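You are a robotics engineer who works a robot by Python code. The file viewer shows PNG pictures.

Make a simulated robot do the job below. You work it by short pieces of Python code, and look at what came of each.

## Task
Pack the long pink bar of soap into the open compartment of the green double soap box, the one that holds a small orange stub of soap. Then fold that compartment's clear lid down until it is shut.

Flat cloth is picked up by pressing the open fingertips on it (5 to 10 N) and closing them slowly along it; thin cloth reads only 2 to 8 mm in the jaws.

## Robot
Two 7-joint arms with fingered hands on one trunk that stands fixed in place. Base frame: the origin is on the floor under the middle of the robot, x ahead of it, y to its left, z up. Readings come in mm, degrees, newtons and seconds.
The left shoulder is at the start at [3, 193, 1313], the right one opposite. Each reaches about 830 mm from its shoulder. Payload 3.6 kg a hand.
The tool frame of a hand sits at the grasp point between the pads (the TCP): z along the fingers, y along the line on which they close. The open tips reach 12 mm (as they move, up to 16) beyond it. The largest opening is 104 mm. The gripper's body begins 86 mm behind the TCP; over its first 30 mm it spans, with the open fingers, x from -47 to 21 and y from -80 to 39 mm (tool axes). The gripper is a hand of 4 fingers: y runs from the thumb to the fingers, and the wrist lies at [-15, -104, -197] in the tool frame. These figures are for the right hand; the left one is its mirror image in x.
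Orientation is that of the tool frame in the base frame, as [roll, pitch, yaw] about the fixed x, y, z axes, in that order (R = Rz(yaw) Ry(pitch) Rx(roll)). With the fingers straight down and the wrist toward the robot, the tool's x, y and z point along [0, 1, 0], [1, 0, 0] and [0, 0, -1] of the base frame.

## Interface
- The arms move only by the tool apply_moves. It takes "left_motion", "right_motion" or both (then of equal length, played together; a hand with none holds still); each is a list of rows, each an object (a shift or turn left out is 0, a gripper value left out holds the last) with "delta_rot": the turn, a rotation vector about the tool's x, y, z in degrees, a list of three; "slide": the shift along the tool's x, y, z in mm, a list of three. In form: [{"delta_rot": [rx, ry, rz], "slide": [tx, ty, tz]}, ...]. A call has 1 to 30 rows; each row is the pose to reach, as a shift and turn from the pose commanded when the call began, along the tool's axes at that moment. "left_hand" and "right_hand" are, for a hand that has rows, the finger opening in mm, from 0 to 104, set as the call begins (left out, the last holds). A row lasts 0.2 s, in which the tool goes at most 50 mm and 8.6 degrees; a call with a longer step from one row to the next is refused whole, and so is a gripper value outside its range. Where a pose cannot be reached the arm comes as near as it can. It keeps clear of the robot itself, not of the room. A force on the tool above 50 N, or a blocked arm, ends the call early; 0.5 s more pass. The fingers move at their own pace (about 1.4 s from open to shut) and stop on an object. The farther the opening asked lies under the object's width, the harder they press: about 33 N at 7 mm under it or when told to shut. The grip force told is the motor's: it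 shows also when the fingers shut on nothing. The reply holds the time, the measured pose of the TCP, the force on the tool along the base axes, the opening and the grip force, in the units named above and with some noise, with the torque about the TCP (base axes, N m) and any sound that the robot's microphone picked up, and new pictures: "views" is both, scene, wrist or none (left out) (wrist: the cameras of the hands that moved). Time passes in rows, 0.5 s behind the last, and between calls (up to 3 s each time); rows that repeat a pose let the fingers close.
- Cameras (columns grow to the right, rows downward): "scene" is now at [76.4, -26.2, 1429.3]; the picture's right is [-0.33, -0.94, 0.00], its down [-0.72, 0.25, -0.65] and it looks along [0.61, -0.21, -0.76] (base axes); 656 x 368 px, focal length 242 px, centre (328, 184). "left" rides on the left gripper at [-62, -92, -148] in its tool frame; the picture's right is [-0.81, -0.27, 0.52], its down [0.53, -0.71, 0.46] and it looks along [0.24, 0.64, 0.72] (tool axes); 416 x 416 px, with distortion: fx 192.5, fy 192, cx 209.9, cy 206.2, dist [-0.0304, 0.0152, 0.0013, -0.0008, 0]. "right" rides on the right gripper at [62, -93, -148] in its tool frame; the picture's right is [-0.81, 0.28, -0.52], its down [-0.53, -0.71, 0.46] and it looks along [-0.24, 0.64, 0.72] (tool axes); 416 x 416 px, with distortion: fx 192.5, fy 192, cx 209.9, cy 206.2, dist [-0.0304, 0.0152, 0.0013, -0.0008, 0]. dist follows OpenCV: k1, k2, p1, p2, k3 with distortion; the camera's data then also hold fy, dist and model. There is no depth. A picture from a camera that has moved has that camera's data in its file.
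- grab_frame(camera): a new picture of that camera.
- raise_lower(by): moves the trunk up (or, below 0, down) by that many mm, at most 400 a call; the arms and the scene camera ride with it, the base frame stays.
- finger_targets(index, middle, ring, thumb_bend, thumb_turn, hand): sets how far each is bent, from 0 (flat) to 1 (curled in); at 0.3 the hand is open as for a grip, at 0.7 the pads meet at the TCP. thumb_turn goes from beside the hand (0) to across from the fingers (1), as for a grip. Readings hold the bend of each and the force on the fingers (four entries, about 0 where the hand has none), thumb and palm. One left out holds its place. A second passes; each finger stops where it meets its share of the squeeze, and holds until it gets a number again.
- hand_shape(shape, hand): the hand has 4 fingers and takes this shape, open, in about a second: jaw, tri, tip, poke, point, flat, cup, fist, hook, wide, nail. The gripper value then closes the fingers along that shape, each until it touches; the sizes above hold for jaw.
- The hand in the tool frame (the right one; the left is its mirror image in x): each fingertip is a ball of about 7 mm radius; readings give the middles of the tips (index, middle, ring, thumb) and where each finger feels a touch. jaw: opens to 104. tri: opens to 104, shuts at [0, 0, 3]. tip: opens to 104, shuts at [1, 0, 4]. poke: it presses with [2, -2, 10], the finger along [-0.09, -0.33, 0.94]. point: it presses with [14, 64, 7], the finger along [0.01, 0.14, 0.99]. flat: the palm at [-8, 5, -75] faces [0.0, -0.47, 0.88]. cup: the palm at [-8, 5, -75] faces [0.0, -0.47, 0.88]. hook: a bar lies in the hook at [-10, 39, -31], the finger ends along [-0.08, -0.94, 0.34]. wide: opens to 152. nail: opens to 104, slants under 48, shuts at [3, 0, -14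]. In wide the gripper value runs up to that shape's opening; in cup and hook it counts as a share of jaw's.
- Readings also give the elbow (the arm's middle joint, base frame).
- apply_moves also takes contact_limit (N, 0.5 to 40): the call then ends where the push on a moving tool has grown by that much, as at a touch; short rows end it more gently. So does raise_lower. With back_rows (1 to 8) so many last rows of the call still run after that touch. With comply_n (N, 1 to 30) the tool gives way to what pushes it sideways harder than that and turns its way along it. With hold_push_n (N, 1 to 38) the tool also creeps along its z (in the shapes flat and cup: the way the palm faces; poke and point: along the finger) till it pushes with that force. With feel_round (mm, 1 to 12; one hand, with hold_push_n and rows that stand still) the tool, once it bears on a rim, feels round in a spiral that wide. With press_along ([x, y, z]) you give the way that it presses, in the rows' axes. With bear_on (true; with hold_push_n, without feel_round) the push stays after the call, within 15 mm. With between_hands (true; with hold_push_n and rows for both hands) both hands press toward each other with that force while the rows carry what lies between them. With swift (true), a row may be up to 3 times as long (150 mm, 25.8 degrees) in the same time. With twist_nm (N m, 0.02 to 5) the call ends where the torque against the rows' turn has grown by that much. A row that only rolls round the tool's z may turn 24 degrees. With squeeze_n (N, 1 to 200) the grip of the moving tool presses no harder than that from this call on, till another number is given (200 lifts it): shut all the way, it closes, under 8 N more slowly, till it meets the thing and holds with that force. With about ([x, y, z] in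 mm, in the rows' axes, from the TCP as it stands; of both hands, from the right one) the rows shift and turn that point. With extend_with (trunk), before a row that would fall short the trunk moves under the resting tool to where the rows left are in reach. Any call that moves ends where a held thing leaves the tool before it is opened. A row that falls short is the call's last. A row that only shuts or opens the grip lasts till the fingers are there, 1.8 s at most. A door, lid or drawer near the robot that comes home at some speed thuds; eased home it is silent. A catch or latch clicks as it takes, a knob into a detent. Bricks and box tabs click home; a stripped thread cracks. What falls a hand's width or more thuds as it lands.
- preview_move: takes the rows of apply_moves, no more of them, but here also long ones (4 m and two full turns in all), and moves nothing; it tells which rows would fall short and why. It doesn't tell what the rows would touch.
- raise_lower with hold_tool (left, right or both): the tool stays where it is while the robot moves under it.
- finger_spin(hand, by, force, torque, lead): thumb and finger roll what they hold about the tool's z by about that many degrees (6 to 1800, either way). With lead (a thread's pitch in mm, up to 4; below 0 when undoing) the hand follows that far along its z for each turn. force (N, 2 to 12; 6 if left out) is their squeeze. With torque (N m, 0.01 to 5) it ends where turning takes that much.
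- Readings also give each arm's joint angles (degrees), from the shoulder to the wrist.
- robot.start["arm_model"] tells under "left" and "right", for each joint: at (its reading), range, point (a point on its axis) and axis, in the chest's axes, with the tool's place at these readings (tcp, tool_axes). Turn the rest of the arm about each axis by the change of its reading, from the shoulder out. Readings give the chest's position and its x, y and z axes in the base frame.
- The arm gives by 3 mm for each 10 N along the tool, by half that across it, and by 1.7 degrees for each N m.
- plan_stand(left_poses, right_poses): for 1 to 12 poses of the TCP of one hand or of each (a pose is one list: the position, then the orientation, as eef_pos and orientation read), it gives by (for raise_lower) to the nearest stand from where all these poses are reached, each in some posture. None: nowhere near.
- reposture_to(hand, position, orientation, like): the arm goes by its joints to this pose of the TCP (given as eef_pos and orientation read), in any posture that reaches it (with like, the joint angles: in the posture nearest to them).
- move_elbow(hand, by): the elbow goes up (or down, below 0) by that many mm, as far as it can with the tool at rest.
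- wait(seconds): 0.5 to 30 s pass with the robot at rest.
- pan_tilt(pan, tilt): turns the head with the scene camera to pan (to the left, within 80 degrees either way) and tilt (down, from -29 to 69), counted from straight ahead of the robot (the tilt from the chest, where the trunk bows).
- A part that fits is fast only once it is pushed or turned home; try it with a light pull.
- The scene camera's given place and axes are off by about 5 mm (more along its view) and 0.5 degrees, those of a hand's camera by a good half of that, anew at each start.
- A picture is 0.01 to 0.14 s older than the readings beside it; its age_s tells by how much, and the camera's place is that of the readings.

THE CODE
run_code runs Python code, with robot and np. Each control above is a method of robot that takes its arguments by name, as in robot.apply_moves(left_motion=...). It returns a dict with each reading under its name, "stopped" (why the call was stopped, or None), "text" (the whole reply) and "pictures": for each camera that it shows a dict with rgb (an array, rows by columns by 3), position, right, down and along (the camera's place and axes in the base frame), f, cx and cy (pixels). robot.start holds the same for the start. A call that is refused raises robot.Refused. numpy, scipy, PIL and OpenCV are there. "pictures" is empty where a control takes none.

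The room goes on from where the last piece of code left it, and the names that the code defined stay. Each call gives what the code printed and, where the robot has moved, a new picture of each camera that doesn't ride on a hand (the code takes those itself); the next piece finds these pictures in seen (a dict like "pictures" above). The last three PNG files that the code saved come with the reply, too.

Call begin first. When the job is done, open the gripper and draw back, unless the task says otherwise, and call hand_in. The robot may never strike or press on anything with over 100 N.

Request:
begin()

```text
The code runs in /workdir/runs/start0.
clock: 0.0
left_eef_pos: [517.7, -45.3, 1156.2]
left_orientation: [180.0, 0.0, 90.0]
left_contact_force: [-0.1, 0.5, -0.6]
left_wrist_torque: [0.01, 0.03, 0.04]
left_opening: 103.6
left_gripper_force: 0.0
left_shape: jaw
left_bend: [0.3, 0.3, 0.3, 0.3, 0.97]
left_finger forces: [0.1, 0.0, 0.0, 0.0, 0.0, 0.0]
left_fingertips: [[-6.4, 58.0, 3.1], [11.9, 58.9, 3.5], [28.2, 59.6, -0.2], [-0.2, -59.4, 2.0]]
left_joint angles: [94.4, 13.4, -79.5, 89.2, -128.1, 89.4, -107.6]
left_elbow: [315.0, 236.1, 1301.5]
right_eef_pos: [297.9, -376.5, 1087.9]
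right_orientation: [-180.0, 0.0, 90.0]
right_contact_force: [-0.6, -0.1, 0.3]
right_wrist_torque: [0.02, 0.0, -0.04]
right_opening: 103.5
right_gripper_force: 0.1
right_shape: jaw
right_bend: [0.3, 0.3, 0.3, 0.3, 0.97]
right_finger forces: [0.0, 0.0, 0.0, 0.0, 0.1, 0.1]
right_fingertips: [[7.0, 57.9, 3.0], [-10.7, 58.4, 4.5], [-28.5, 58.9, 0.0], [-0.2, -59.2, 2.6]]
right_joint angles: [-6.6, 43.0, 39.4, 136.1, 56.2, -96.6, 9.9]
right_elbow: [-25.5, -419.8, 1095.0]
trunk travel left (down, up): [-536.0, 0.0]
chest position: [-16.2, 0.4, 1314.8]
chest axes: [[0.993, 0.0002, -0.1183], [-0.0002, 1.0, 0.0], [0.1183, 0.0, 0.993]]
head pan, tilt: [-19.1, 49.4]
at 0 s; pictures: scene
```

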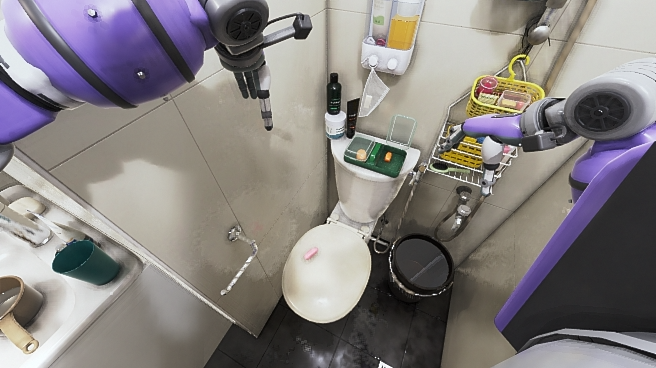

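```python
from PIL import Image
import cv2
print(robot.start.keys())
print(robot.start["arm_model"])
def save(p,name,scale=2,crop=None):
    im=Image.fromarray(p['rgb'])
    if crop: im=im.crop(crop)
    im=im.resize((int(im.width*scale),int(im.height*scale)),Image.LANCZOS)
    im.save(name)
r=robot.grab_frame(camera='scene'); print(r['text'])
S0=r['pictures']['scene']
print({k:v for k,v in S0.items() if k!='rgb'})
save(S0,'a.png',5,(270,80,470,290))
L0=robot.grab_frame(camera='left')['pictures']['left']
R0=robot.grab_frame(camera='right')['pictures']['right']
print({k:v for k,v in L0.items() if k!='rgb'})
save(L0,'l.png');save(R0,'r.png')
```

```text
dict_keys(['stopped', 'text', 'clock', 'left_eef_pos', 'left_orientation', 'left_contact_force', 'left_wrist_torque', 'left_opening', 'left_gripper_force', 'left_shape', 'left_bend', 'left_finger forces', 'left_fingertips', 'left_joint angles', 'left_elbow', 'right_eef_pos', 'right_orientation', 'right_contact_force', 'right_wrist_torque', 'right_opening', 'right_gripper_force', 'right_shape', 'right_bend', 'right_finger forces', 'right_fingertips', 'right_joint angles', 'right_elbow', 'trunk travel left (down, up)', 'chest position', 'chest axes', 'head pan, tilt', 'pictures', 'arm_model'])
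{'left': {'at': [94.42, 13.36, -79.46, 89.19, -128.11, 89.35, -107.58], 'range': [[-66.0, 170.0], [-23.0, 147.0], [-147.0, 147.0], [2.0, 144.0], [-164.0, 164.0], [-115.0, 115.0], [-172.0, 172.0]], 'point': [[20.0, 124.6, 0.0], [20.0, 192.6, 0.0], [110.8, 214.2, 7.0], [328.8, 236.8, 29.3], [377.9, 156.1, 49.9], [422.1, -30.6, 89.2], [460.2, -30.6, 49.5]], 'axis': [[0.0, -1.0, 0.0], [-0.0772, 0.0, 0.997], [-0.97, -0.231, -0.0751], [0.118, -0.178, -0.9769], [-0.2261, 0.9531, -0.201], [0.688, 0.3023, 0.6597], [-0.6921, -0.0001, 0.7218]], 'slides': [False, False, False, False, False, False, False], 'tcp': [549.2, -45.6, -94.3], 'tool_axes': [[-0.0003, 1.0, -0.0001], [0.993, 0.0003, 0.1183], [0.1183, -0.0001, -0.993]]}, 'right': {'at': [-6.62, 43.03, 39.4, 136.13, 56.17, -96.56, 9.87], 'range': [[-66.0, 170.0], [-23.0, 147.0], [-147.0, 147.0], [2.0, 144.0], [-164.0, 164.0], [-115.0, 115.0], [-172.0, 172.0]], 'point': [[20.0, -124.6, 0.0], [20.0, -192.6, 0.0], [12.1, -256.5, -68.0], [17.6, -419.0, -216.6], [90.8, -426.9, -154.1], [213.7, -393.5, -5.2], [251.8, -393.5, -44.9]], 'axis': [[0.0, -1.0, 0.0], [-0.9933, 0.0, 0.1152], [-0.0842, -0.6824, -0.7261], [-0.5697, -0.5649, 0.5969], [0.6272, 0.1704, 0.7599], [0.124, -0.9852, 0.1187], [0.6922, 0.0002, -0.7217]], 'slides': [False, False, False, False, False, False, False], 'tcp': [340.8, -378.5, -188.7], 'tool_axes': [[-0.0003, 1.0, 0.0], [0.993, 0.0003, 0.1184], [0.1184, 0.0, -0.993]]}}
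taken
{'position': array([  76.4,  -26.2, 1429.3]), 'right': array([-0.3273, -0.9449,  0.    ]), 'down': array([-0.7179,  0.2487, -0.6502]), 'along': array([ 0.6144, -0.2128, -0.7598]), 'f': 242.1, 'cx': 328.0, 'cy': 184.0, 'age_s': 0.034}
{'position': array([ 424.5, -106.6, 1304.2]), 'right': array([-0.2744, -0.8113, -0.5163]), 'down': array([-0.7138,  0.5316, -0.4559]), 'along': array([ 0.6443,  0.2435, -0.7249]), 'f': 192.5, 'cx': 209.9, 'cy': 206.2, 'fy': 192.0, 'dist': array([-0.0304,  0.0152,  0.0013, -0.0008,  0.    ]), 'model': 'radial', 'age_s': 0.042}
at 0 s; pictures: a.png, l.png, r.png
```

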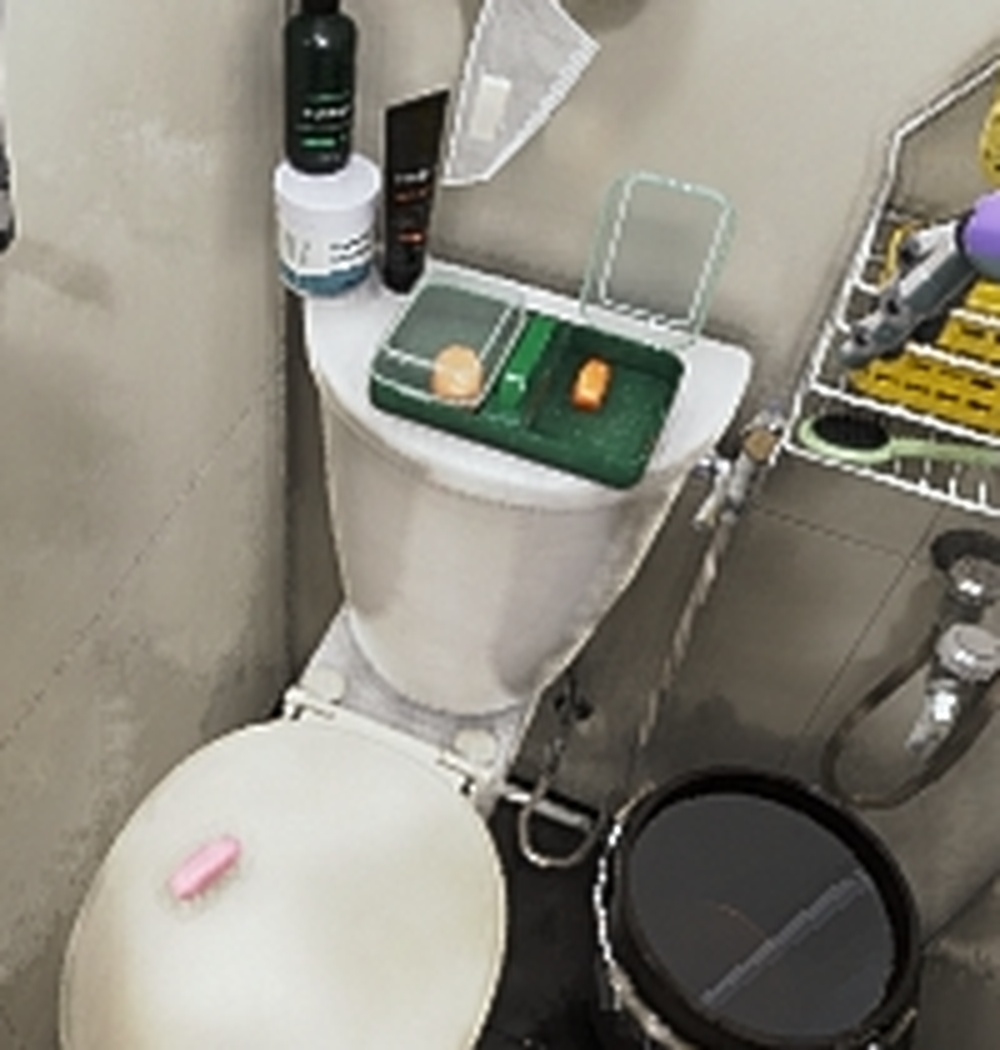

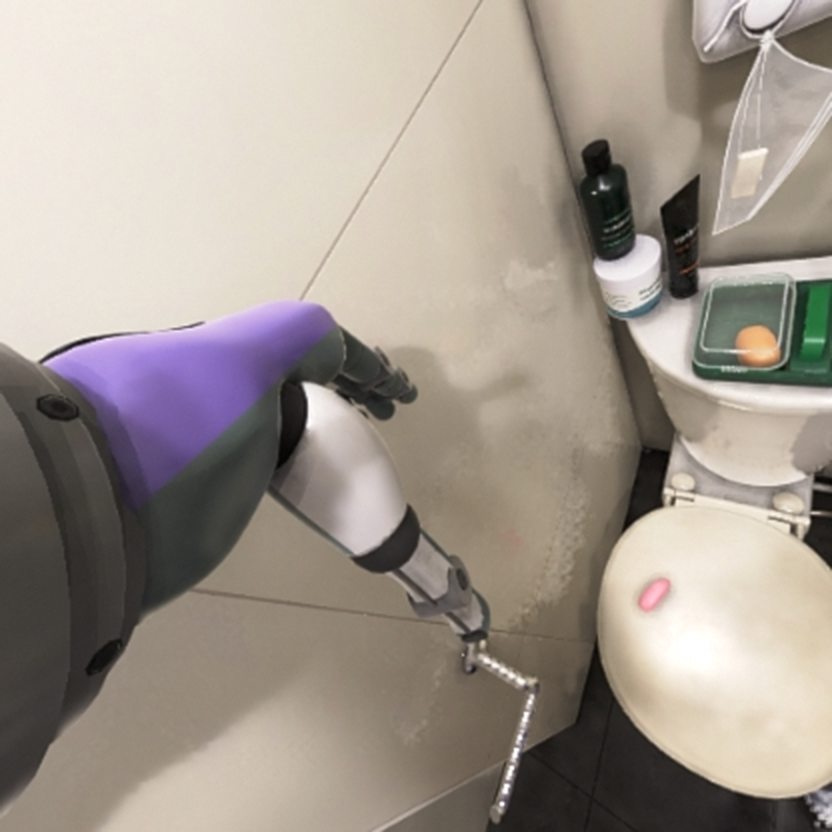

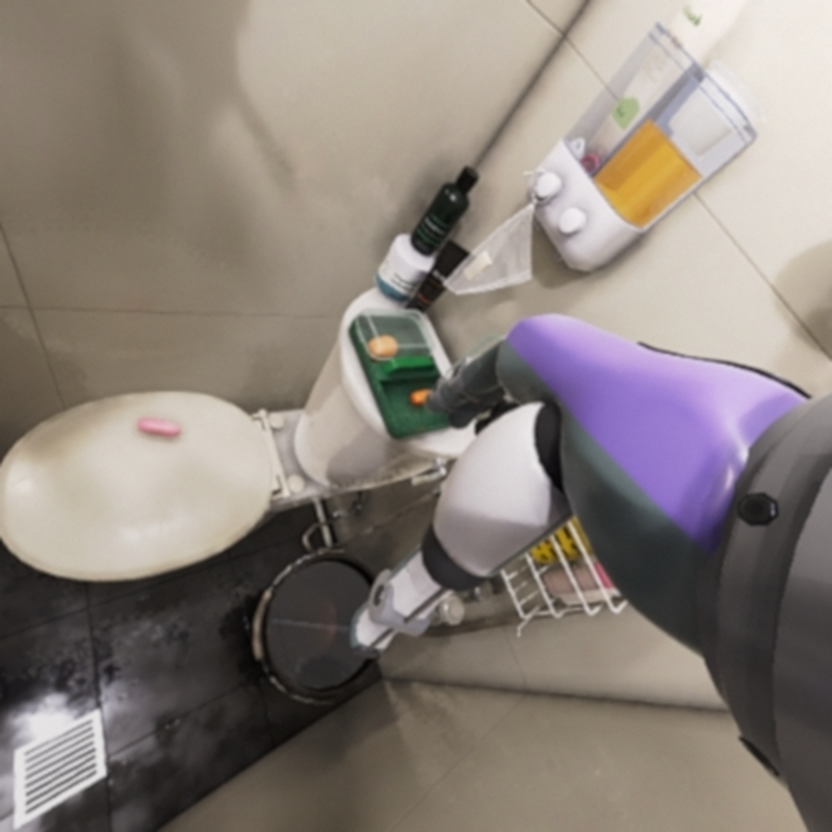

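```python
from scipy.spatial.transform import Rotation as Rot
np.set_printoptions(precision=1,suppress=True,linewidth=160)
def ray(p,u,v):
    K=np.array([[p['f'],0,p['cx']],[0,p.get('fy',p['f']),p['cy']],[0,0,1.]])
    d=p.get('dist',np.zeros(5))
    x,y=cv2.undistortPoints(np.array([[[u,v]]],float),K,np.array(d,float))[0,0]
    w=p['right']*x+p['down']*y+p['along']
    return np.array(p['position'],float),w/np.linalg.norm(w)
def tri(*obs):
    A=np.zeros((3,3));b=np.zeros(3);rs=[]
    for p,u,v in obs:
        o,d=ray(p,u,v);M=np.eye(3)-np.outer(d,d);A+=M;b+=M@o;rs.append((o,M))
    X=np.linalg.solve(A,b)
    return X,np.array([np.linalg.norm(M@(X-o)) for o,M in rs])
def onz(p,u,v,z):
    o,d=ray(p,u,v);return o+d*(z-o[2])/d[2]
def proj(p,X):
    X=np.atleast_2d(np.array(X,float))-p['position']
    c=np.stack([X@p['right'],X@p['down'],X@p['along']],1)
    K=np.array([[p['f'],0,p['cx']],[0,p.get('fy',p['f']),p['cy']],[0,0,1.]])
    return cv2.projectPoints(c,np.zeros(3),np.zeros(3),K,np.array(p.get('dist',np.zeros(5)),float))[0][:,0]
def sc(x,y): return (S0,270+x/5,80+y/5)
print('soap',tri(sc(205,867),(L0,327,297),(R0,79.5,213.5)))
print('soap e1',tri(sc(238,845),(L0,332.5,290.5),(R0,90,215)))
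print('soap e2',tri(sc(173,892),(L0,321,304),(R0,69,212)))
print('egg',tri(sc(457,372),(L0,379,172.5),(R0,191.5,173)))
print('stub',tri(sc(592,385),(R0,211,198.5)))
print('box FL',tri(sc(372,385),(L0,347,184),(R0,175,163)))
print('box FR',tri(sc(635,480),(R0,197,217)))
print('bottle top',tri((L0,298,73),(R0,235,86)))
print('hook',tri((S0,373,68),(L0,383,19),(R0,267,101)))
```

```text
soap (array([ 516.9, -107.2,  450.4]), array([6.4, 2.2, 4.3]))
soap e1 (array([ 528.7, -138. ,  450.7]), array([4. , 2.8, 3.3]))
soap e2 (array([505.3, -76. , 446.7]), array([7.2, 2.4, 5. ]))
egg (array([ 658.6, -361.1,  817.2]), array([6.5, 1.6, 5.1]))
stub (array([ 631.2, -459.6,  799.2]), array([5.3, 5.3]))
box FL (array([ 682.7, -303.3,  795.9]), array([9.5, 0.5, 9.6]))
box FR (array([ 530.3, -437.5,  807.4]), array([4.1, 4.1]))
bottle top (array([ 865.6, -325.9, 1023.2]), array([3., 3.]))
hook (array([ 755. , -411.1, 1083.5]), array([6.1, 2.7, 3.7]))
at 0 s; pictures: none, as the robot has not moved
```

```python
r=robot.pan_tilt(pan=-65,tilt=45); S1=r['pictures']['scene']; save(S1,'a.png',2)
r=robot.pan_tilt(pan=45,tilt=50); S2=r['pictures']['scene']; save(S2,'b.png',2)
r=robot.pan_tilt(pan=-25,tilt=65); S3=r['pictures']['scene']; save(S3,'c.png',2)
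for s in (S1,S2,S3): print({k:v for k,v in s.items() if k!='rgb'})
```

```text
{'position': array([  36.6,  -75.9, 1435.6]), 'right': array([-0.9, -0.4,  0. ]), 'down': array([-0.3,  0.6, -0.7]), 'along': array([ 0.3, -0.6, -0.7]), 'f': 242.1, 'cx': 328.0, 'cy': 184.0, 'age_s': 0.028}
{'position': array([  57.1,   55.9, 1428.4]), 'right': array([ 0.7, -0.7,  0. ]), 'down': array([-0.5, -0.5, -0.6]), 'along': array([ 0.5,  0.5, -0.8]), 'f': 242.1, 'cx': 328.0, 'cy': 184.0, 'age_s': 0.037}
{'position': array([  57.4,  -26.4, 1409.9]), 'right': array([-0.4, -0.9,  0. ]), 'down': array([-0.8,  0.4, -0.4]), 'along': array([ 0.4, -0.2, -0.9]), 'f': 242.1, 'cx': 328.0, 'cy': 184.0, 'age_s': 0.044}
at 6 s; pictures: scene, a.png, b.png, c.png
```

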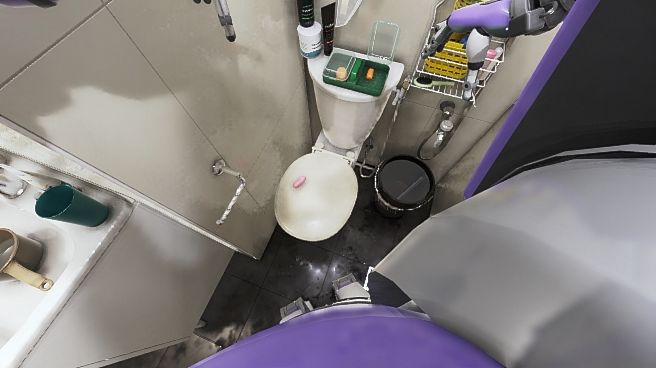

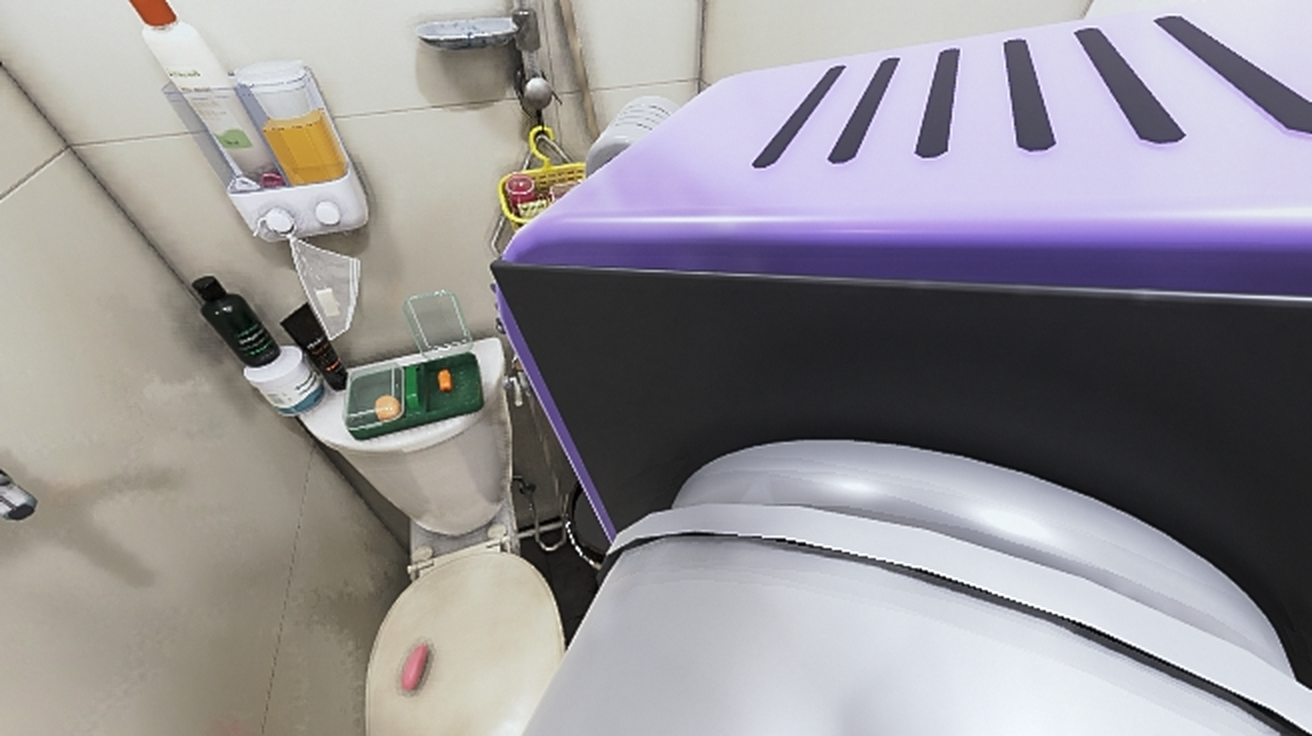

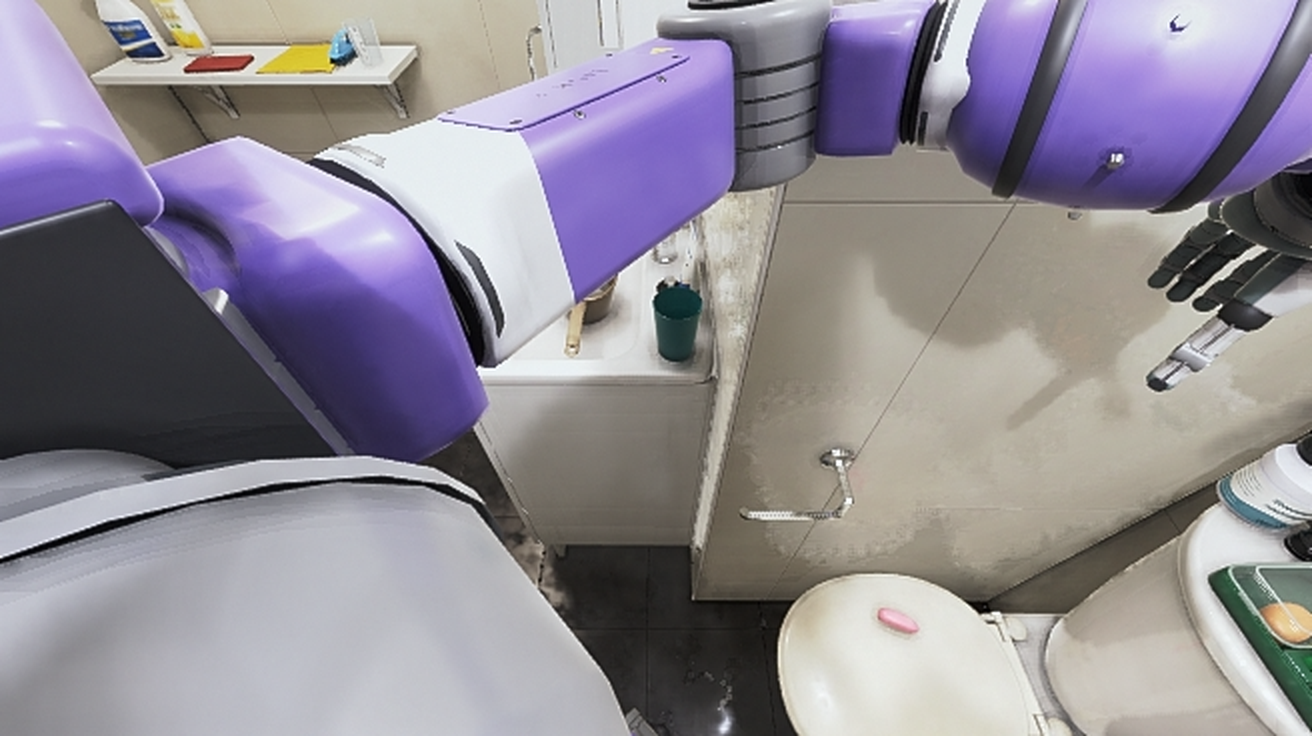

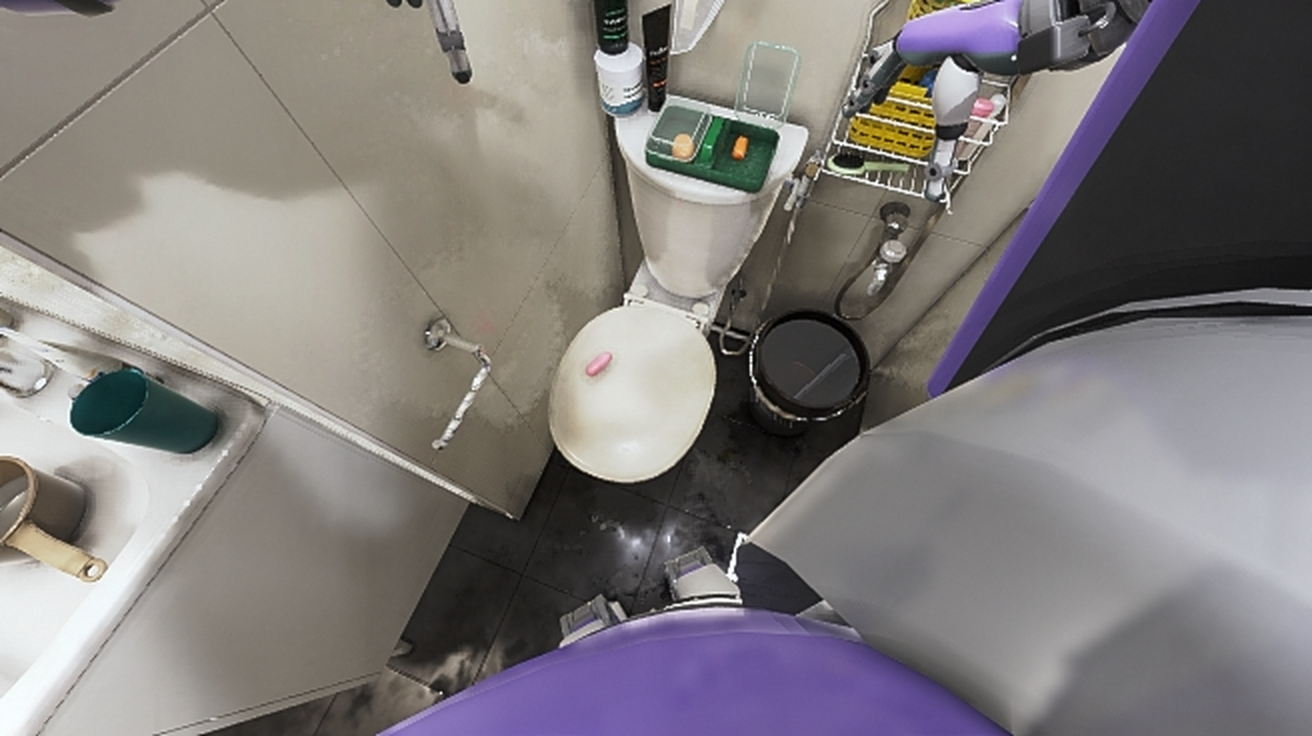

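```python
np.set_printoptions(precision=2)
print('wall end floor',onz(S3,515/2,518/2,0),onz(S2,693/2,600/2,0),onz(S0,258,337,0))
print('wall floor2',onz(S3,552/2,452/2,0),onz(S2,990/2,602/2,0))
print('cab',onz(S2,693/2,547/2,0),onz(S2,545/2,545/2,0))
print('cab top',tri((S2,715/2,380/2),(S3,270/2,405/2),(S0,143,262)))
print('holder base',tri((S2,836/2,458/2),(S3,436/2,333/2),(L0,470/2,655/2)))
print('holder bend',tri((S2,848/2,510/2),(S3,484/2,358/2),(L0,533/2,685/2)))
print('holder end',tri((S2,745/2,514/2),(S3,438/2,443/2),(L0,497/2,818/2)))
print('rack FL',tri((S3,820/2,168/2),(S0,427,168)))
print('rack FR',tri((S3,948/2,205/2),(S0,484,195),(R0,520/2,622/2)))
print('corner floor R',onz(R0,382/2,680/2,0),onz(R0,165/2,830/2,0))
print('bucket',tri((S3,810/2,365/2),(S0,421,265),(R0,320/2,625/2)))
for yaw in (90,60,30,0,-30,120,150):
    print(yaw,'L',robot.plan_stand(left_poses=[[517,-107,450,180,0,yaw]])['text'],'| R',robot.plan_stand(right_poses=[[517,-107,450,180,0,yaw]])['text'])
for yaw in (90,60,30,0,-30,120,150):
    print(yaw,'L',robot.plan_stand(left_poses=[[590,-450,815,180,0,yaw]])['text'],'| R',robot.plan_stand(right_poses=[[590,-450,815,180,0,yaw]])['text'])
```

```text
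wall end floor [399.87 250.58   0.  ] [387.11 241.94   0.  ] [388.14 239.44   0.  ]
wall floor2 [534.58  91.98   0.  ] [ 958.15 -337.12    0.  ]
cab [494.69 339.33   0.  ] [190.99 651.76   0.  ]
cab top (array([444.4 , 314.57, 858.85]), array([3.27, 4.03, 5.79]))
holder base (array([497.48, 117.46, 797.74]), array([2.94, 3.07, 2.1 ]))
holder bend (array([447.83,  65.55, 774.95]), array([2.46, 3.75, 3.95]))
holder end (array([353.45, 165.94, 756.31]), array([2.88, 4.  , 3.83]))
rack FL (array([ 536.68, -561.27,  804.39]), array([1.32, 1.32]))
rack FR (array([ 376.94, -698.27,  797.33]), array([ 8.97, 16.34,  7.99]))
corner floor R [ 337.43 -924.4     0.  ] [ -43.59 -544.94    0.  ]
bucket (array([ 351.63, -577.9 ,  344.64]), array([4.74, 4.62, 6.11]))
90 L by: -400.0 | R by: -300.0
60 L by: -400.0 | R by: None
30 L by: -400.0 | R by: None
0 L by: -500.0 | R by: None
-30 L by: -500.0 | R by: None
120 L by: -500.0 | R by: -400.0
150 L by: -500.0 | R by: -400.0
90 L by: None | R by: -300.0
60 L by: None | R by: -200.0
30 L by: None | R by: -200.0
0 L by: None | R by: -400.0
-30 L by: None | R by: -400.0
120 L by: None | R by: -400.0
150 L by: None | R by: -400.0
at 6 s; pictures: scene
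```

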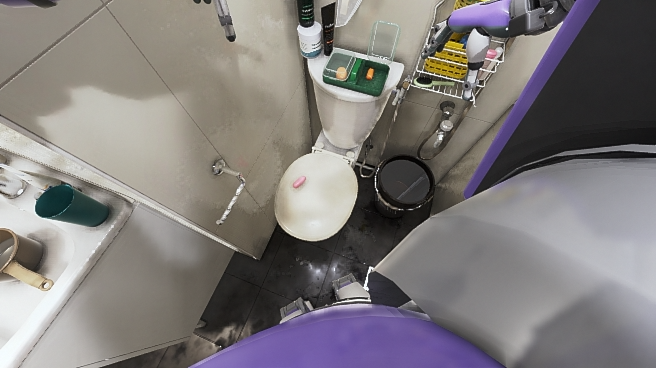

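```python
ST=dict(robot.start)
def upd(r):
    for k,v in r.items():
        if k not in('pictures',): ST[k]=v
    return r
def Rm(o): return Rot.from_euler('xyz',o,degrees=True).as_matrix()
def eul(R): return Rot.from_matrix(R).as_euler('xyz',degrees=True)
def pose(h): return np.array(ST[h+'_eef_pos'],float),Rm(ST[h+'_orientation'])
def rows_to(h,wps,step=30,dstep=6,hold=0,start=None):
    p0,R0_=start if start is not None else pose(h)
    p,R=p0,R0_;rows=[]
    for (q,Q) in wps:
        q=np.array(q,float) if q is not None else p
        Q=R if Q is None else (Rm(Q) if np.ndim(Q)==1 else Q)
        rv=Rot.from_matrix(R.T@Q).as_rotvec()
        n=max(1,int(np.ceil(max(np.linalg.norm(q-p)/step,np.degrees(np.linalg.norm(rv))/dstep))))
        for i in range(1,n+1):
            pi=p+(q-p)*i/n;Ri=R@Rot.from_rotvec(rv*i/n).as_matrix()
            rows.append({'slide':list(map(float,R0_.T@(pi-p0))),'delta_rot':list(map(float,Rot.from_matrix(R0_.T@Ri).as_rotvec(degrees=True)))})
        p,R=q,Q
    rows+= [rows[-1]]*hold
    return rows
def ab(p): return np.array([0.70*p[0]-0.714*p[1],0.714*p[0]+0.70*p[1],p[2]])
def show(h,r=None):
    print(h,'pos',np.array(ST[h+'_eef_pos']),'ori',np.array(ST[h+'_orientation']),'F',ST[h+'_contact_force'],'open',ST[h+'_opening'],'grip',ST[h+'_gripper_force'])
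    print('   joints',ST[h+'_joint angles'],'elbow',ST[h+'_elbow'],'ab',ab(ST[h+'_elbow']),'stopped',ST.get('stopped'))
def go(h,wps,step=30,dstep=6,hold=0,quiet=False,**kw):
    rows=rows_to(h,wps,step,dstep,hold)
    r=upd(robot.apply_moves(**{h+'_motion':rows},**kw))
    if not quiet: show(h)
    return r
def prev(h,wps,step=30,dstep=6):
    return robot.preview_move(**{h+'_motion':rows_to(h,wps,step,dstep)})['text']
AM=robot.start['arm_model']
def fk(h,q,chest=None):
    m=AM[h];T=np.eye(4);pts=[]
    for i in range(7):
        a=np.array(m['axis'][i]);a=a/np.linalg.norm(a);p=np.array(m['point'][i])
        pts.append(T[:3,:3]@p+T[:3,3])
        Ri=Rot.from_rotvec(a*np.radians(q[i]-m['at'][i])).as_matrix()
        Ti=np.eye(4);Ti[:3,:3]=Ri;Ti[:3,3]=p-Ri@p;T=T@Ti
    pts.append(T[:3,:3]@np.array(m['tcp'])+T[:3,3])
    Rt=T[:3,:3]@np.array(m['tool_axes']).T
    cp,ca=chest if chest is not None else (np.array(ST['chest position']),np.array(ST['chest axes']).T)
    return np.array(pts)@ca.T+cp,ca@Rt
for h in('left','right'):
    P,R=fk(h,ST[h+'_joint angles']);print(P,eul(R))
print(prev('left',[((360,40,1120),None),((260,200,1080),None),((170,300,1050),None)]))
print(prev('left',[((360,40,1120),None),((260,200,1080),None),((200,250,1000),None)]))
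```

```text
[[   3.64  125.   1312.43]
 [   3.62  193.   1312.43]
 [  94.59  214.69 1308.61]
 [ 313.68  237.48 1304.87]
 [ 364.94  156.8  1319.44]
 [ 413.63  -29.89 1353.08]
 [ 446.72  -29.79 1309.12]
 [ 517.96  -44.49 1155.71]] [-179.95   -0.08   90.07]
[[   3.68 -124.2  1312.43]
 [   3.7  -192.2  1312.43]
 [ -12.16 -256.06 1245.81]
 [ -24.22 -418.48 1097.51]
 [  55.86 -426.45 1150.91]
 [ 195.52 -393.19 1284.26]
 [ 228.62 -393.14 1240.31]
 [ 299.88 -377.96 1086.96]] [-179.96   -0.08   89.99]
left hand would fall short: row 10, 11, 12, 13, 14, 15, 16, 17, 18, 19 (row 10: joint 4 at its end (1 is at the shoulder); short by 29.0 mm and 0.0 degrees; the last pose is in reach with the trunk moved by -300.0 mm; with extend_with the robot looks for a place from which the rows are in reach)
left fingertips at the last pose, as now bent (base frame): [[227.0, 294.0, 1048.0], [228.0, 311.0, 1047.0], [229.0, 328.0, 1051.0], [110.0, 300.0, 1049.0]]
left hand would fall short: row 10, 11, 12, 13, 14, 15, 16, 17, 18 (row 10: joint 4 at its end (1 is at the shoulder); short by 29.0 mm and 0.0 degrees; the last pose is in reach with the trunk moved by -400.0 mm; with extend_with the robot looks for a place from which the rows are in reach)
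left fingertips at the last pose, as now bent (base frame): [[257.0, 244.0, 998.0], [258.0, 261.0, 997.0], [259.0, 278.0, 1001.0], [140.0, 250.0, 999.0]]
at 6 s; pictures: scene
```

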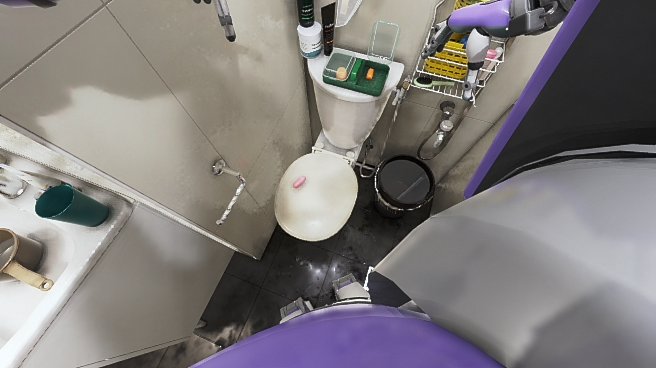

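```python
t=prev('left',[((400,0,1100),None),((290,100,960),None),((170,290,880),None)]);print(t)
if 'fall short' not in t:
    go('left',[((400,0,1100),None)],step=25)
    go('left',[((290,100,960),None)],step=25)
```

```text
left hand would fall short: row 14, 15, 16, 17, 18, 19, 20 (row 14: joint 3, 4, 5 at its end (1 is at the shoulder); short by 31.0 mm and 0.0 degrees; another posture of the arm reaches the last pose; with extend_with the robot looks for a place from which the rows are in reach)
left fingertips at the last pose, as now bent (base frame): [[227.0, 284.0, 878.0], [228.0, 301.0, 877.0], [229.0, 318.0, 881.0], [110.0, 290.0, 879.0]]
at 6 s; pictures: scene
```

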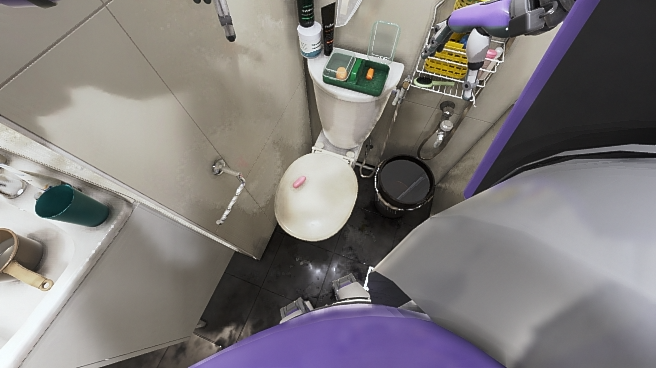

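```python
q0=np.array(ST['left_joint angles'])
for q1 in ([-10,20,-10,70,-128,60,-107],[-15,20,-20,60,-128,50,-107],[-25,20,0,60,-128,40,-107],[0,20,-30,50,-128,50,-107]):
    q1=np.array(q1,float);print(q1)
    for s in np.linspace(0,1,6):
        P,R=fk('left',q0+(q1-q0)*s)
        print('  el',P[3].round(),'wr',P[5].round(),'tcp',P[7].round(),'ab tcp',ab(P[7]).round(),eul(R).round())
```

```text
[ -10.   20.  -10.   70. -128.   60. -107.]
  el [ 314.  237. 1305.] wr [ 414.  -30. 1353.] tcp [ 518.  -44. 1156.] ab tcp [ 394.  339. 1156.] [-180.   -0.   90.]
  el [ 292.  247. 1202.] wr [ 445.    9. 1264.] tcp [ 496.  -59. 1057.] ab tcp [ 390.  313. 1057.] [-163.   16.   98.]
  el [ 236.  257. 1112.] wr [ 450.   65. 1147.] tcp [464. -46. 953.] ab tcp [357. 299. 953.] [-142.   25.  117.]
  el [ 152.  269. 1047.] wr [ 407.  135. 1016.] tcp [406.  -2. 839.] ab tcp [286. 288. 839.] [-124.   22.  140.]
  el [  52.  282. 1016.] wr [306. 213. 896.] tcp [304.  69. 725.] ab tcp [163. 265. 725.] [-114.   10.  160.]
  el [ -54.  295. 1022.] wr [153. 295. 820.] tcp [147. 164. 638.] ab tcp [-15. 220. 638.] [-116.   -5.  177.]
[ -15.   20.  -20.   60. -128.   50. -107.]
  el [ 314.  237. 1305.] wr [ 414.  -30. 1353.] tcp [ 518.  -44. 1156.] ab tcp [ 394.  339. 1156.] [-180.   -0.   90.]
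  el [ 289.  246. 1196.] wr [ 449.    9. 1242.] tcp [ 496.  -56. 1033.] ab tcp [ 388.  315. 1033.] [-161.   15.   99.]
  el [ 228.  256. 1103.] wr [ 443.   63. 1102.] tcp [449. -43. 905.] ab tcp [345. 291. 905.] [-141.   22.  118.]
  el [ 137.  267. 1039.] wr [376. 128. 955.] tcp [362.  -1. 772.] ab tcp [254. 257. 772.] [-123.   17.  140.]
  el [  29.  278. 1012.] wr [242. 199. 833.] tcp [217.  66. 655.] ab tcp [105. 201. 655.] [-115.    3.  159.]
  el [ -81.  290. 1027.] wr [ 55. 273. 772.] tcp [ 14. 154. 587.] ab tcp [-100.  118.  587.] [-119.  -14.  175.]
[ -25.   20.    0.   60. -128.   40. -107.]
  el [ 314.  237. 1305.] wr [ 414.  -30. 1353.] tcp [ 518.  -44. 1156.] ab tcp [ 394.  339. 1156.] [-180.   -0.   90.]
  el [ 286.  247. 1188.] wr [ 453.   18. 1245.] tcp [ 502.  -65. 1043.] ab tcp [ 398.  313. 1043.] [-160.   20.  101.]
  el [ 215.  259. 1090.] wr [ 449.   88. 1099.] tcp [471. -42. 918.] ab tcp [360. 307. 918.] [-137.   29.  126.]
  el [ 111.  271. 1029.] wr [369. 174. 942.] tcp [395.  28. 774.] ab tcp [256. 302. 774.] [-119.   22.  155.]
  el [ -10.  285. 1013.] wr [207. 267. 823.] tcp [239. 139. 641.] ab tcp [ 68. 269. 641.] [-118.    7.  177.]
  el [-126.  300. 1048.] wr [-10. 358. 789.] tcp [  2. 279. 580.] ab tcp [-197.  197.  580.] [-131.   -7. -164.]
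[   0.   20.  -30.   50. -128.   50. -107.]
  el [ 314.  237. 1305.] wr [ 414.  -30. 1353.] tcp [ 518.  -44. 1156.] ab tcp [ 394.  339. 1156.] [-180.   -0.   90.]
  el [ 295.  246. 1210.] wr [ 458.   10. 1251.] tcp [ 512.  -46. 1042.] ab tcp [ 392.  333. 1042.] [-164.   13.  100.]
  el [ 248.  255. 1126.] wr [ 464.   63. 1120.] tcp [481. -26. 915.] ab tcp [355. 325. 915.] [-146.   19.  117.]
  el [ 176.  265. 1061.] wr [416. 126. 977.] tcp [408.  17. 781.] ab tcp [274. 303. 781.] [-130.   15.  136.]
  el [  89.  275. 1022.] wr [305. 194. 848.] tcp [280.  79. 658.] ab tcp [140. 255. 658.] [-122.    4.  154.]
  el [  -7.  286. 1013.] wr [140. 262. 765.] tcp [ 95. 157. 572.] ab tcp [-45. 178. 572.] [-122.  -11.  168.]
at 6 s; pictures: none, as the robot has not moved
```

```python
for q1 in ([-35,25,-10,110,-128,60,-107],[-40,25,-5,115,-128,70,-107],[-40,25,0,115,-110,70,-107],[-40,25,0,115,-150,70,-107]):
    q1=np.array(q1,float);print(q1)
    for s in np.linspace(0,1,7):
        P,R=fk('left',q0+(q1-q0)*s)
        print('  el',P[3].round(),'wr',P[5].round(),'ab wr',ab(P[5]).round(),'tcp',P[7].round(),'ab tcp',ab(P[7]).round(),eul(R).round())
```

```text
[ -35.   25.  -10.  110. -128.   60. -107.]
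  el [ 314.  237. 1305.] wr [ 414.  -30. 1353.] ab wr [ 311.  274. 1353.] tcp [ 518.  -44. 1156.] ab tcp [ 394.  339. 1156.] [-180.   -0.   90.]
  el [ 290.  250. 1197.] wr [ 412.   -5. 1262.] ab wr [ 292.  291. 1262.] tcp [ 459.  -75. 1055.] ab tcp [ 375.  275. 1055.] [-164.   15.   91.]
  el [ 229.  263. 1106.] wr [ 392.   32. 1169.] ab wr [ 252.  302. 1169.] tcp [396. -85. 978.] ab tcp [338. 224. 978.] [-147.   27.  102.]
  el [ 140.  276. 1043.] wr [ 348.   78. 1078.] ab wr [ 188.  303. 1078.] tcp [332. -72. 913.] ab tcp [284. 187. 913.] [-128.   32.  121.]
  el [  35.  291. 1016.] wr [ 276.  131. 1000.] ab wr [ 100.  289. 1000.] tcp [261. -37. 853.] ab tcp [209. 160. 853.] [-114.   28.  140.]
  el [ -72.  305. 1030.] wr [180. 188. 947.] ab wr [ -9. 260. 947.] tcp [174.  18. 801.] ab tcp [109. 137. 801.] [-107.   19.  155.]
  el [-165.  320. 1081.] wr [ 70. 246. 929.] ab wr [-126.  222.  929.] tcp [ 68.  89. 771.] ab tcp [-15. 111. 771.] [-109.    8.  166.]
[ -40.   25.   -5.  115. -128.   70. -107.]
  el [ 314.  237. 1305.] wr [ 414.  -30. 1353.] ab wr [ 311.  274. 1353.] tcp [ 518.  -44. 1156.] ab tcp [ 394.  339. 1156.] [-180.   -0.   90.]
  el [ 288.  250. 1194.] wr [ 409.   -4. 1262.] ab wr [ 289.  289. 1262.] tcp [ 453.  -73. 1053.] ab tcp [ 369.  272. 1053.] [-163.   15.   92.]
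  el [ 223.  263. 1100.] wr [ 387.   35. 1170.] ab wr [ 246.  300. 1170.] tcp [384. -79. 977.] ab tcp [325. 219. 977.] [-145.   26.  103.]
  el [ 129.  277. 1038.] wr [ 340.   84. 1081.] ab wr [ 178.  302. 1081.] tcp [314. -62. 913.] ab tcp [264. 181. 913.] [-126.   29.  121.]
  el [  19.  292. 1016.] wr [ 265.  141. 1006.] ab wr [  85.  288. 1006.] tcp [236. -23. 856.] ab tcp [181. 152. 856.] [-112.   24.  140.]
  el [ -91.  307. 1036.] wr [167. 201. 959.] ab wr [-27. 260. 959.] tcp [141.  35. 811.] ab tcp [ 73. 125. 811.] [-106.   14.  153.]
  el [-183.  323. 1097.] wr [ 59. 261. 951.] ab wr [-145.  224.  951.] tcp [ 29. 107. 791.] ab tcp [-56.  95. 791.] [-108.    1.  162.]
[ -40.   25.    0.  115. -110.   70. -107.]
  el [ 314.  237. 1305.] wr [ 414.  -30. 1353.] ab wr [ 311.  274. 1353.] tcp [ 518.  -44. 1156.] ab tcp [ 394.  339. 1156.] [-180.   -0.   90.]
  el [ 288.  250. 1194.] wr [ 411.   -2. 1266.] ab wr [ 289.  291. 1266.] tcp [ 444.  -77. 1058.] ab tcp [ 366.  263. 1058.] [-160.   16.   92.]
  el [ 224.  263. 1101.] wr [ 391.   40. 1176.] ab wr [ 246.  307. 1176.] tcp [372. -87. 992.] ab tcp [323. 205. 992.] [-139.   29.  105.]
  el [ 130.  278. 1038.] wr [ 347.   94. 1087.] ab wr [ 176.  314. 1087.] tcp [307. -71. 942.] ab tcp [266. 169. 942.] [-116.   32.  126.]
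  el [  19.  293. 1016.] wr [ 274.  156. 1011.] ab wr [  81.  305. 1011.] tcp [240. -32. 895.] ab tcp [191. 148. 895.] [-100.   26.  147.]
  el [ -90.  309. 1037.] wr [176. 221. 964.] ab wr [-35. 280. 964.] tcp [160.  26. 856.] ab tcp [ 93. 132. 856.] [-93.  15. 162.]
  el [-183.  325. 1098.] wr [ 68. 285. 958.] ab wr [-156.  247.  958.] tcp [ 65.  97. 836.] ab tcp [-24. 114. 836.] [-95.   2. 173.]
[ -40.   25.    0.  115. -150.   70. -107.]
  el [ 314.  237. 1305.] wr [ 414.  -30. 1353.] ab wr [ 311.  274. 1353.] tcp [ 518.  -44. 1156.] ab tcp [ 394.  339. 1156.] [-180.   -0.   90.]
  el [ 288.  250. 1194.] wr [ 411.   -2. 1266.] ab wr [ 289.  291. 1266.] tcp [ 468.  -68. 1060.] ab tcp [ 376.  287. 1060.] [-166.   14.   92.]
  el [ 224.  263. 1101.] wr [ 391.   40. 1176.] ab wr [ 246.  307. 1176.] tcp [416. -64. 979.] ab tcp [337. 253. 979.] [-152.   25.  103.]
  el [ 130.  278. 1038.] wr [ 347.   94. 1087.] ab wr [ 176.  314. 1087.] tcp [358. -31. 902.] ab tcp [273. 234. 902.] [-138.   28.  120.]
  el [  19.  293. 1016.] wr [ 274.  156. 1011.] ab wr [  81.  305. 1011.] tcp [281.  28. 827.] ab tcp [177. 220. 827.] [-129.   22.  137.]
  el [ -90.  309. 1037.] wr [176. 221. 964.] ab wr [-35. 280. 964.] tcp [176. 111. 769.] ab tcp [ 44. 203. 769.] [-127.   12.  149.]
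  el [-183.  325. 1098.] wr [ 68. 285. 957.] ab wr [-156.  247.  957.] tcp [ 48. 208. 748.] ab tcp [-115.  180.  748.] [-132.   -1.  156.]
at 6 s; pictures: none, as the robot has not moved
```

```python
qa=np.array([10,22,-25,110,-135,70,-107.])
q1=np.array([-35,28,8,115,-155,55,-107.])
W=[]
for s in np.linspace(0,1,5)[1:]:
    P,R=fk('left',q0+(qa-q0)*s);W.append((P[7],R));print('  el',P[3].round(),'wr',P[5].round(),'ab wr',ab(P[5]).round(),'tcp',P[7].round(),'ab tcp',ab(P[7]).round(),eul(R).round())
W2=[]
for s in np.linspace(0,1,4)[1:]:
    P,R=fk('left',qa+(q1-qa)*s);W2.append((P[7],R));print('  el',P[3].round(),'wr',P[5].round(),'ab wr',ab(P[5]).round(),'tcp',P[7].round(),'ab tcp',ab(P[7]).round(),eul(R).round())
print(prev('left',W+W2,step=40,dstep=8))
```

```text
el [ 291.  251. 1201.] wr [ 409.   -2. 1278.] ab wr [ 287.  291. 1278.] tcp [ 467.  -77. 1076.] ab tcp [ 382.  279. 1076.] [-167.   17.   90.]
  el [ 233.  266. 1112.] wr [ 393.   43. 1202.] ab wr [ 245.  311. 1202.] tcp [ 423.  -81. 1017.] ab tcp [ 354.  246. 1017.] [-154.   31.  101.]
  el [ 148.  282. 1049.] wr [ 359.   99. 1124.] ab wr [ 181.  325. 1124.] tcp [385. -53. 962.] ab tcp [307. 238. 962.] [-139.   38.  120.]
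  el [  46.  298. 1021.] wr [ 299.  162. 1056.] ab wr [  94.  327. 1056.] tcp [339.   4. 903.] ab tcp [235. 245. 903.] [-127.   37.  139.]
  el [ -28.  313. 1025.] wr [ 246.  220. 1014.] ab wr [  15.  330. 1014.] tcp [310.  89. 844.] ab tcp [154. 284. 844.] [-131.   32.  149.]
  el [ -97.  328. 1048.] wr [181. 277. 989.] ab wr [-71. 324. 989.] tcp [256. 188. 797.] ab tcp [ 45. 315. 797.] [-140.   25.  154.]
  el [-157.  343. 1089.] wr [113. 332. 985.] ab wr [-158.  313.  985.] tcp [185. 294. 776.] ab tcp [-81. 338. 776.] [-151.   17.  156.]
every row is in reach
left fingertips at the last pose, as now bent (base frame): [[218.0, 332.0, 749.0], [203.0, 339.0, 743.0], [189.0, 349.0, 741.0], [155.0, 249.0, 803.0]]
at 6 s; pictures: scene
```

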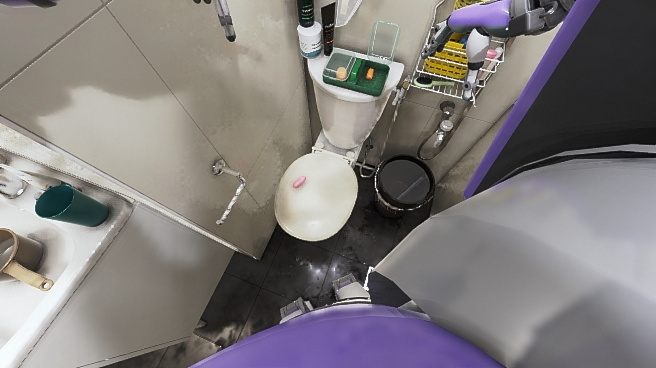

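```python
go('left',W[:2],step=25,left_hand=30)
go('left',[(W[2][0]+[-20,0,10],W[2][1]),(W[3][0]+[-40,0,30],W[3][1])],step=25)
W2b=[(W2[0][0]+[-50,0,45],W2[0][1]),(W2[1][0]+[-45,10,50],W2[1][1]),(W2[2][0]+[-25,20,50],W2[2][1])]
print(prev('left',W2b))
```

```text
left pos [ 421.5  -81.7 1018.8] ori [-153.5   30.6  100.9] F [0.8, 0.2, 0.5] open 29.4 grip 0.0
   joints [68.2, 25.1, -73.6, 99.5, -120.7, 65.4, -96.2] elbow [266.7, 301.9, 1179.3] ab [ -28.87  401.75 1179.3 ] stopped None
left pos [301.2   3.8 933.5] ori [-127.3   37.   139.3] F [-0.2, -0.5, -0.1] open 29.4 grip 0.0
   joints [37.8, 49.9, -68.8, 121.2, -134.2, 45.8, -70.1] elbow [125.5, 416.4, 1129.0] ab [-209.46  381.09 1129.  ] stopped None
every row is in reach
left fingertips at the last pose, as now bent (base frame): [[174.0, 325.0, 813.0], [159.0, 332.0, 808.0], [146.0, 341.0, 806.0], [147.0, 295.0, 833.0]]
at 10 s; pictures: scene
```

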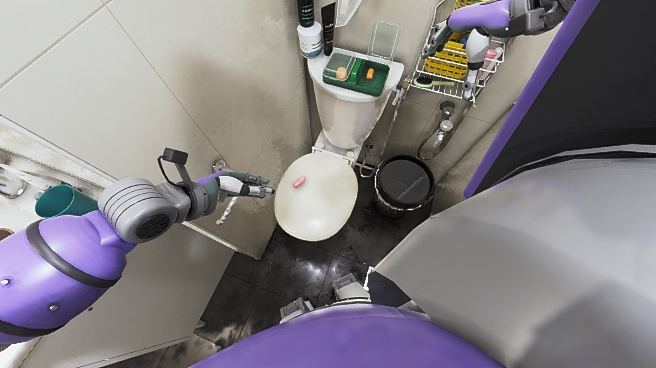

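```python
go('left',W2b,step=25)
r=upd(robot.raise_lower(by=-60));print(r['text'])
```

```text
left pos [158.3 314.2 825.1] ori [-150.5   17.6  155.8] F [-0.5, 0.0, 0.4] open 29.4 grip 0.0
   joints [-53.3, 66.6, 0.7, 124.2, -163.5, 39.4, -59.6] elbow [-89.4, 481.3, 1225.0] ab [-406.23  273.08 1225.  ] stopped None
clock: 15.3
left_eef_pos: [157.8, 313.9, 765.1]
left_orientation: [-150.6, 17.3, 155.7]
left_contact_force: [0.0, 0.1, -0.4]
left_wrist_torque: [-0.04, 0.01, -0.02]
left_opening: 29.4
left_gripper_force: 0.0
left_shape: jaw
left_bend: [0.59, 0.58, 0.58, 0.59, 1.0]
left_finger forces: [0.0, 0.0, 0.0, 0.0, 0.0, 0.1]
left_fingertips: [[-5.3, 21.3, 4.2], [11.0, 21.5, 3.7], [27.2, 23.3, -0.1], [-1.0, -23.0, 2.5]]
left_joint angles: [-49.2, 51.4, 10.6, 126.8, -160.4, 39.9, -77.2]
left_elbow: [-120.4, 439.6, 1154.4]
right_eef_pos: [298.6, -377.6, 1029.6]
right_orientation: [-180.0, 0.1, 90.0]
right_contact_force: [0.8, 0.2, 0.3]
right_wrist_torque: [0.02, 0.05, -0.01]
right_opening: 103.5
right_gripper_force: 0.0
right_shape: jaw
right_bend: [0.3, 0.3, 0.3, 0.3, 0.97]
right_finger forces: [0.0, 0.0, 0.1, 0.0, 0.0, 0.0]
right_fingertips: [[7.0, 57.9, 3.0], [-10.7, 58.4, 4.5], [-28.5, 58.9, 0.0], [-0.2, -59.2, 2.6]]
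right_joint angles: [-9.3, 43.8, 51.8, 142.1, 63.2, -91.4, 11.4]
right_elbow: [-40.5, -426.3, 1058.6]
trunk travel left (down, up): [-476.0, 60.0]
chest position: [28.1, 1.7, 1256.9]
chest axes: [[0.9421, 0.0, -0.3353], [0.0, 1.0, -0.0001], [0.3353, 0.0001, 0.9421]]
head pan, tilt: [-25.0, 65.0]
at 15 s; pictures: scene
```

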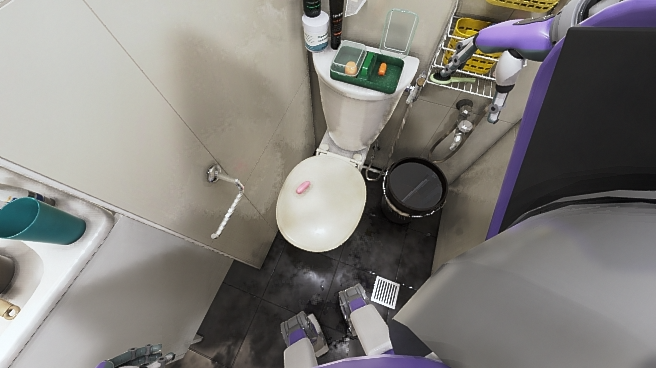

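```python
wp=[((400,-380,1010),[180,0,75]),((460,-420,960),[180,0,60])]
t=prev('right',wp);print(t)
if 'fall short' not in t:
    go('right',wp,step=20,hold=2)
    R1=robot.grab_frame(camera='right')['pictures']['right'];save(R1,'r.png',2.5)
```

```text
every row is in reach
right fingertips at the last pose, as now bent (base frame): [[513.0, -444.0, 955.0], [506.0, -460.0, 954.0], [497.0, -474.0, 958.0], [409.0, -391.0, 956.0]]
right pos [ 460.9 -419.9  958.2] ori [179.9   0.   60. ] F [-0.2, -0.1, -0.1] open 103.8 grip 0.0
   joints [25.1, 53.9, 1.8, 113.3, 31.4, -84.3, 45.2] elbow [95.5, -445.4, 1070.8] ab [ 384.87 -243.59 1070.8 ] stopped None
at 18 s; pictures: scene, r.png
```

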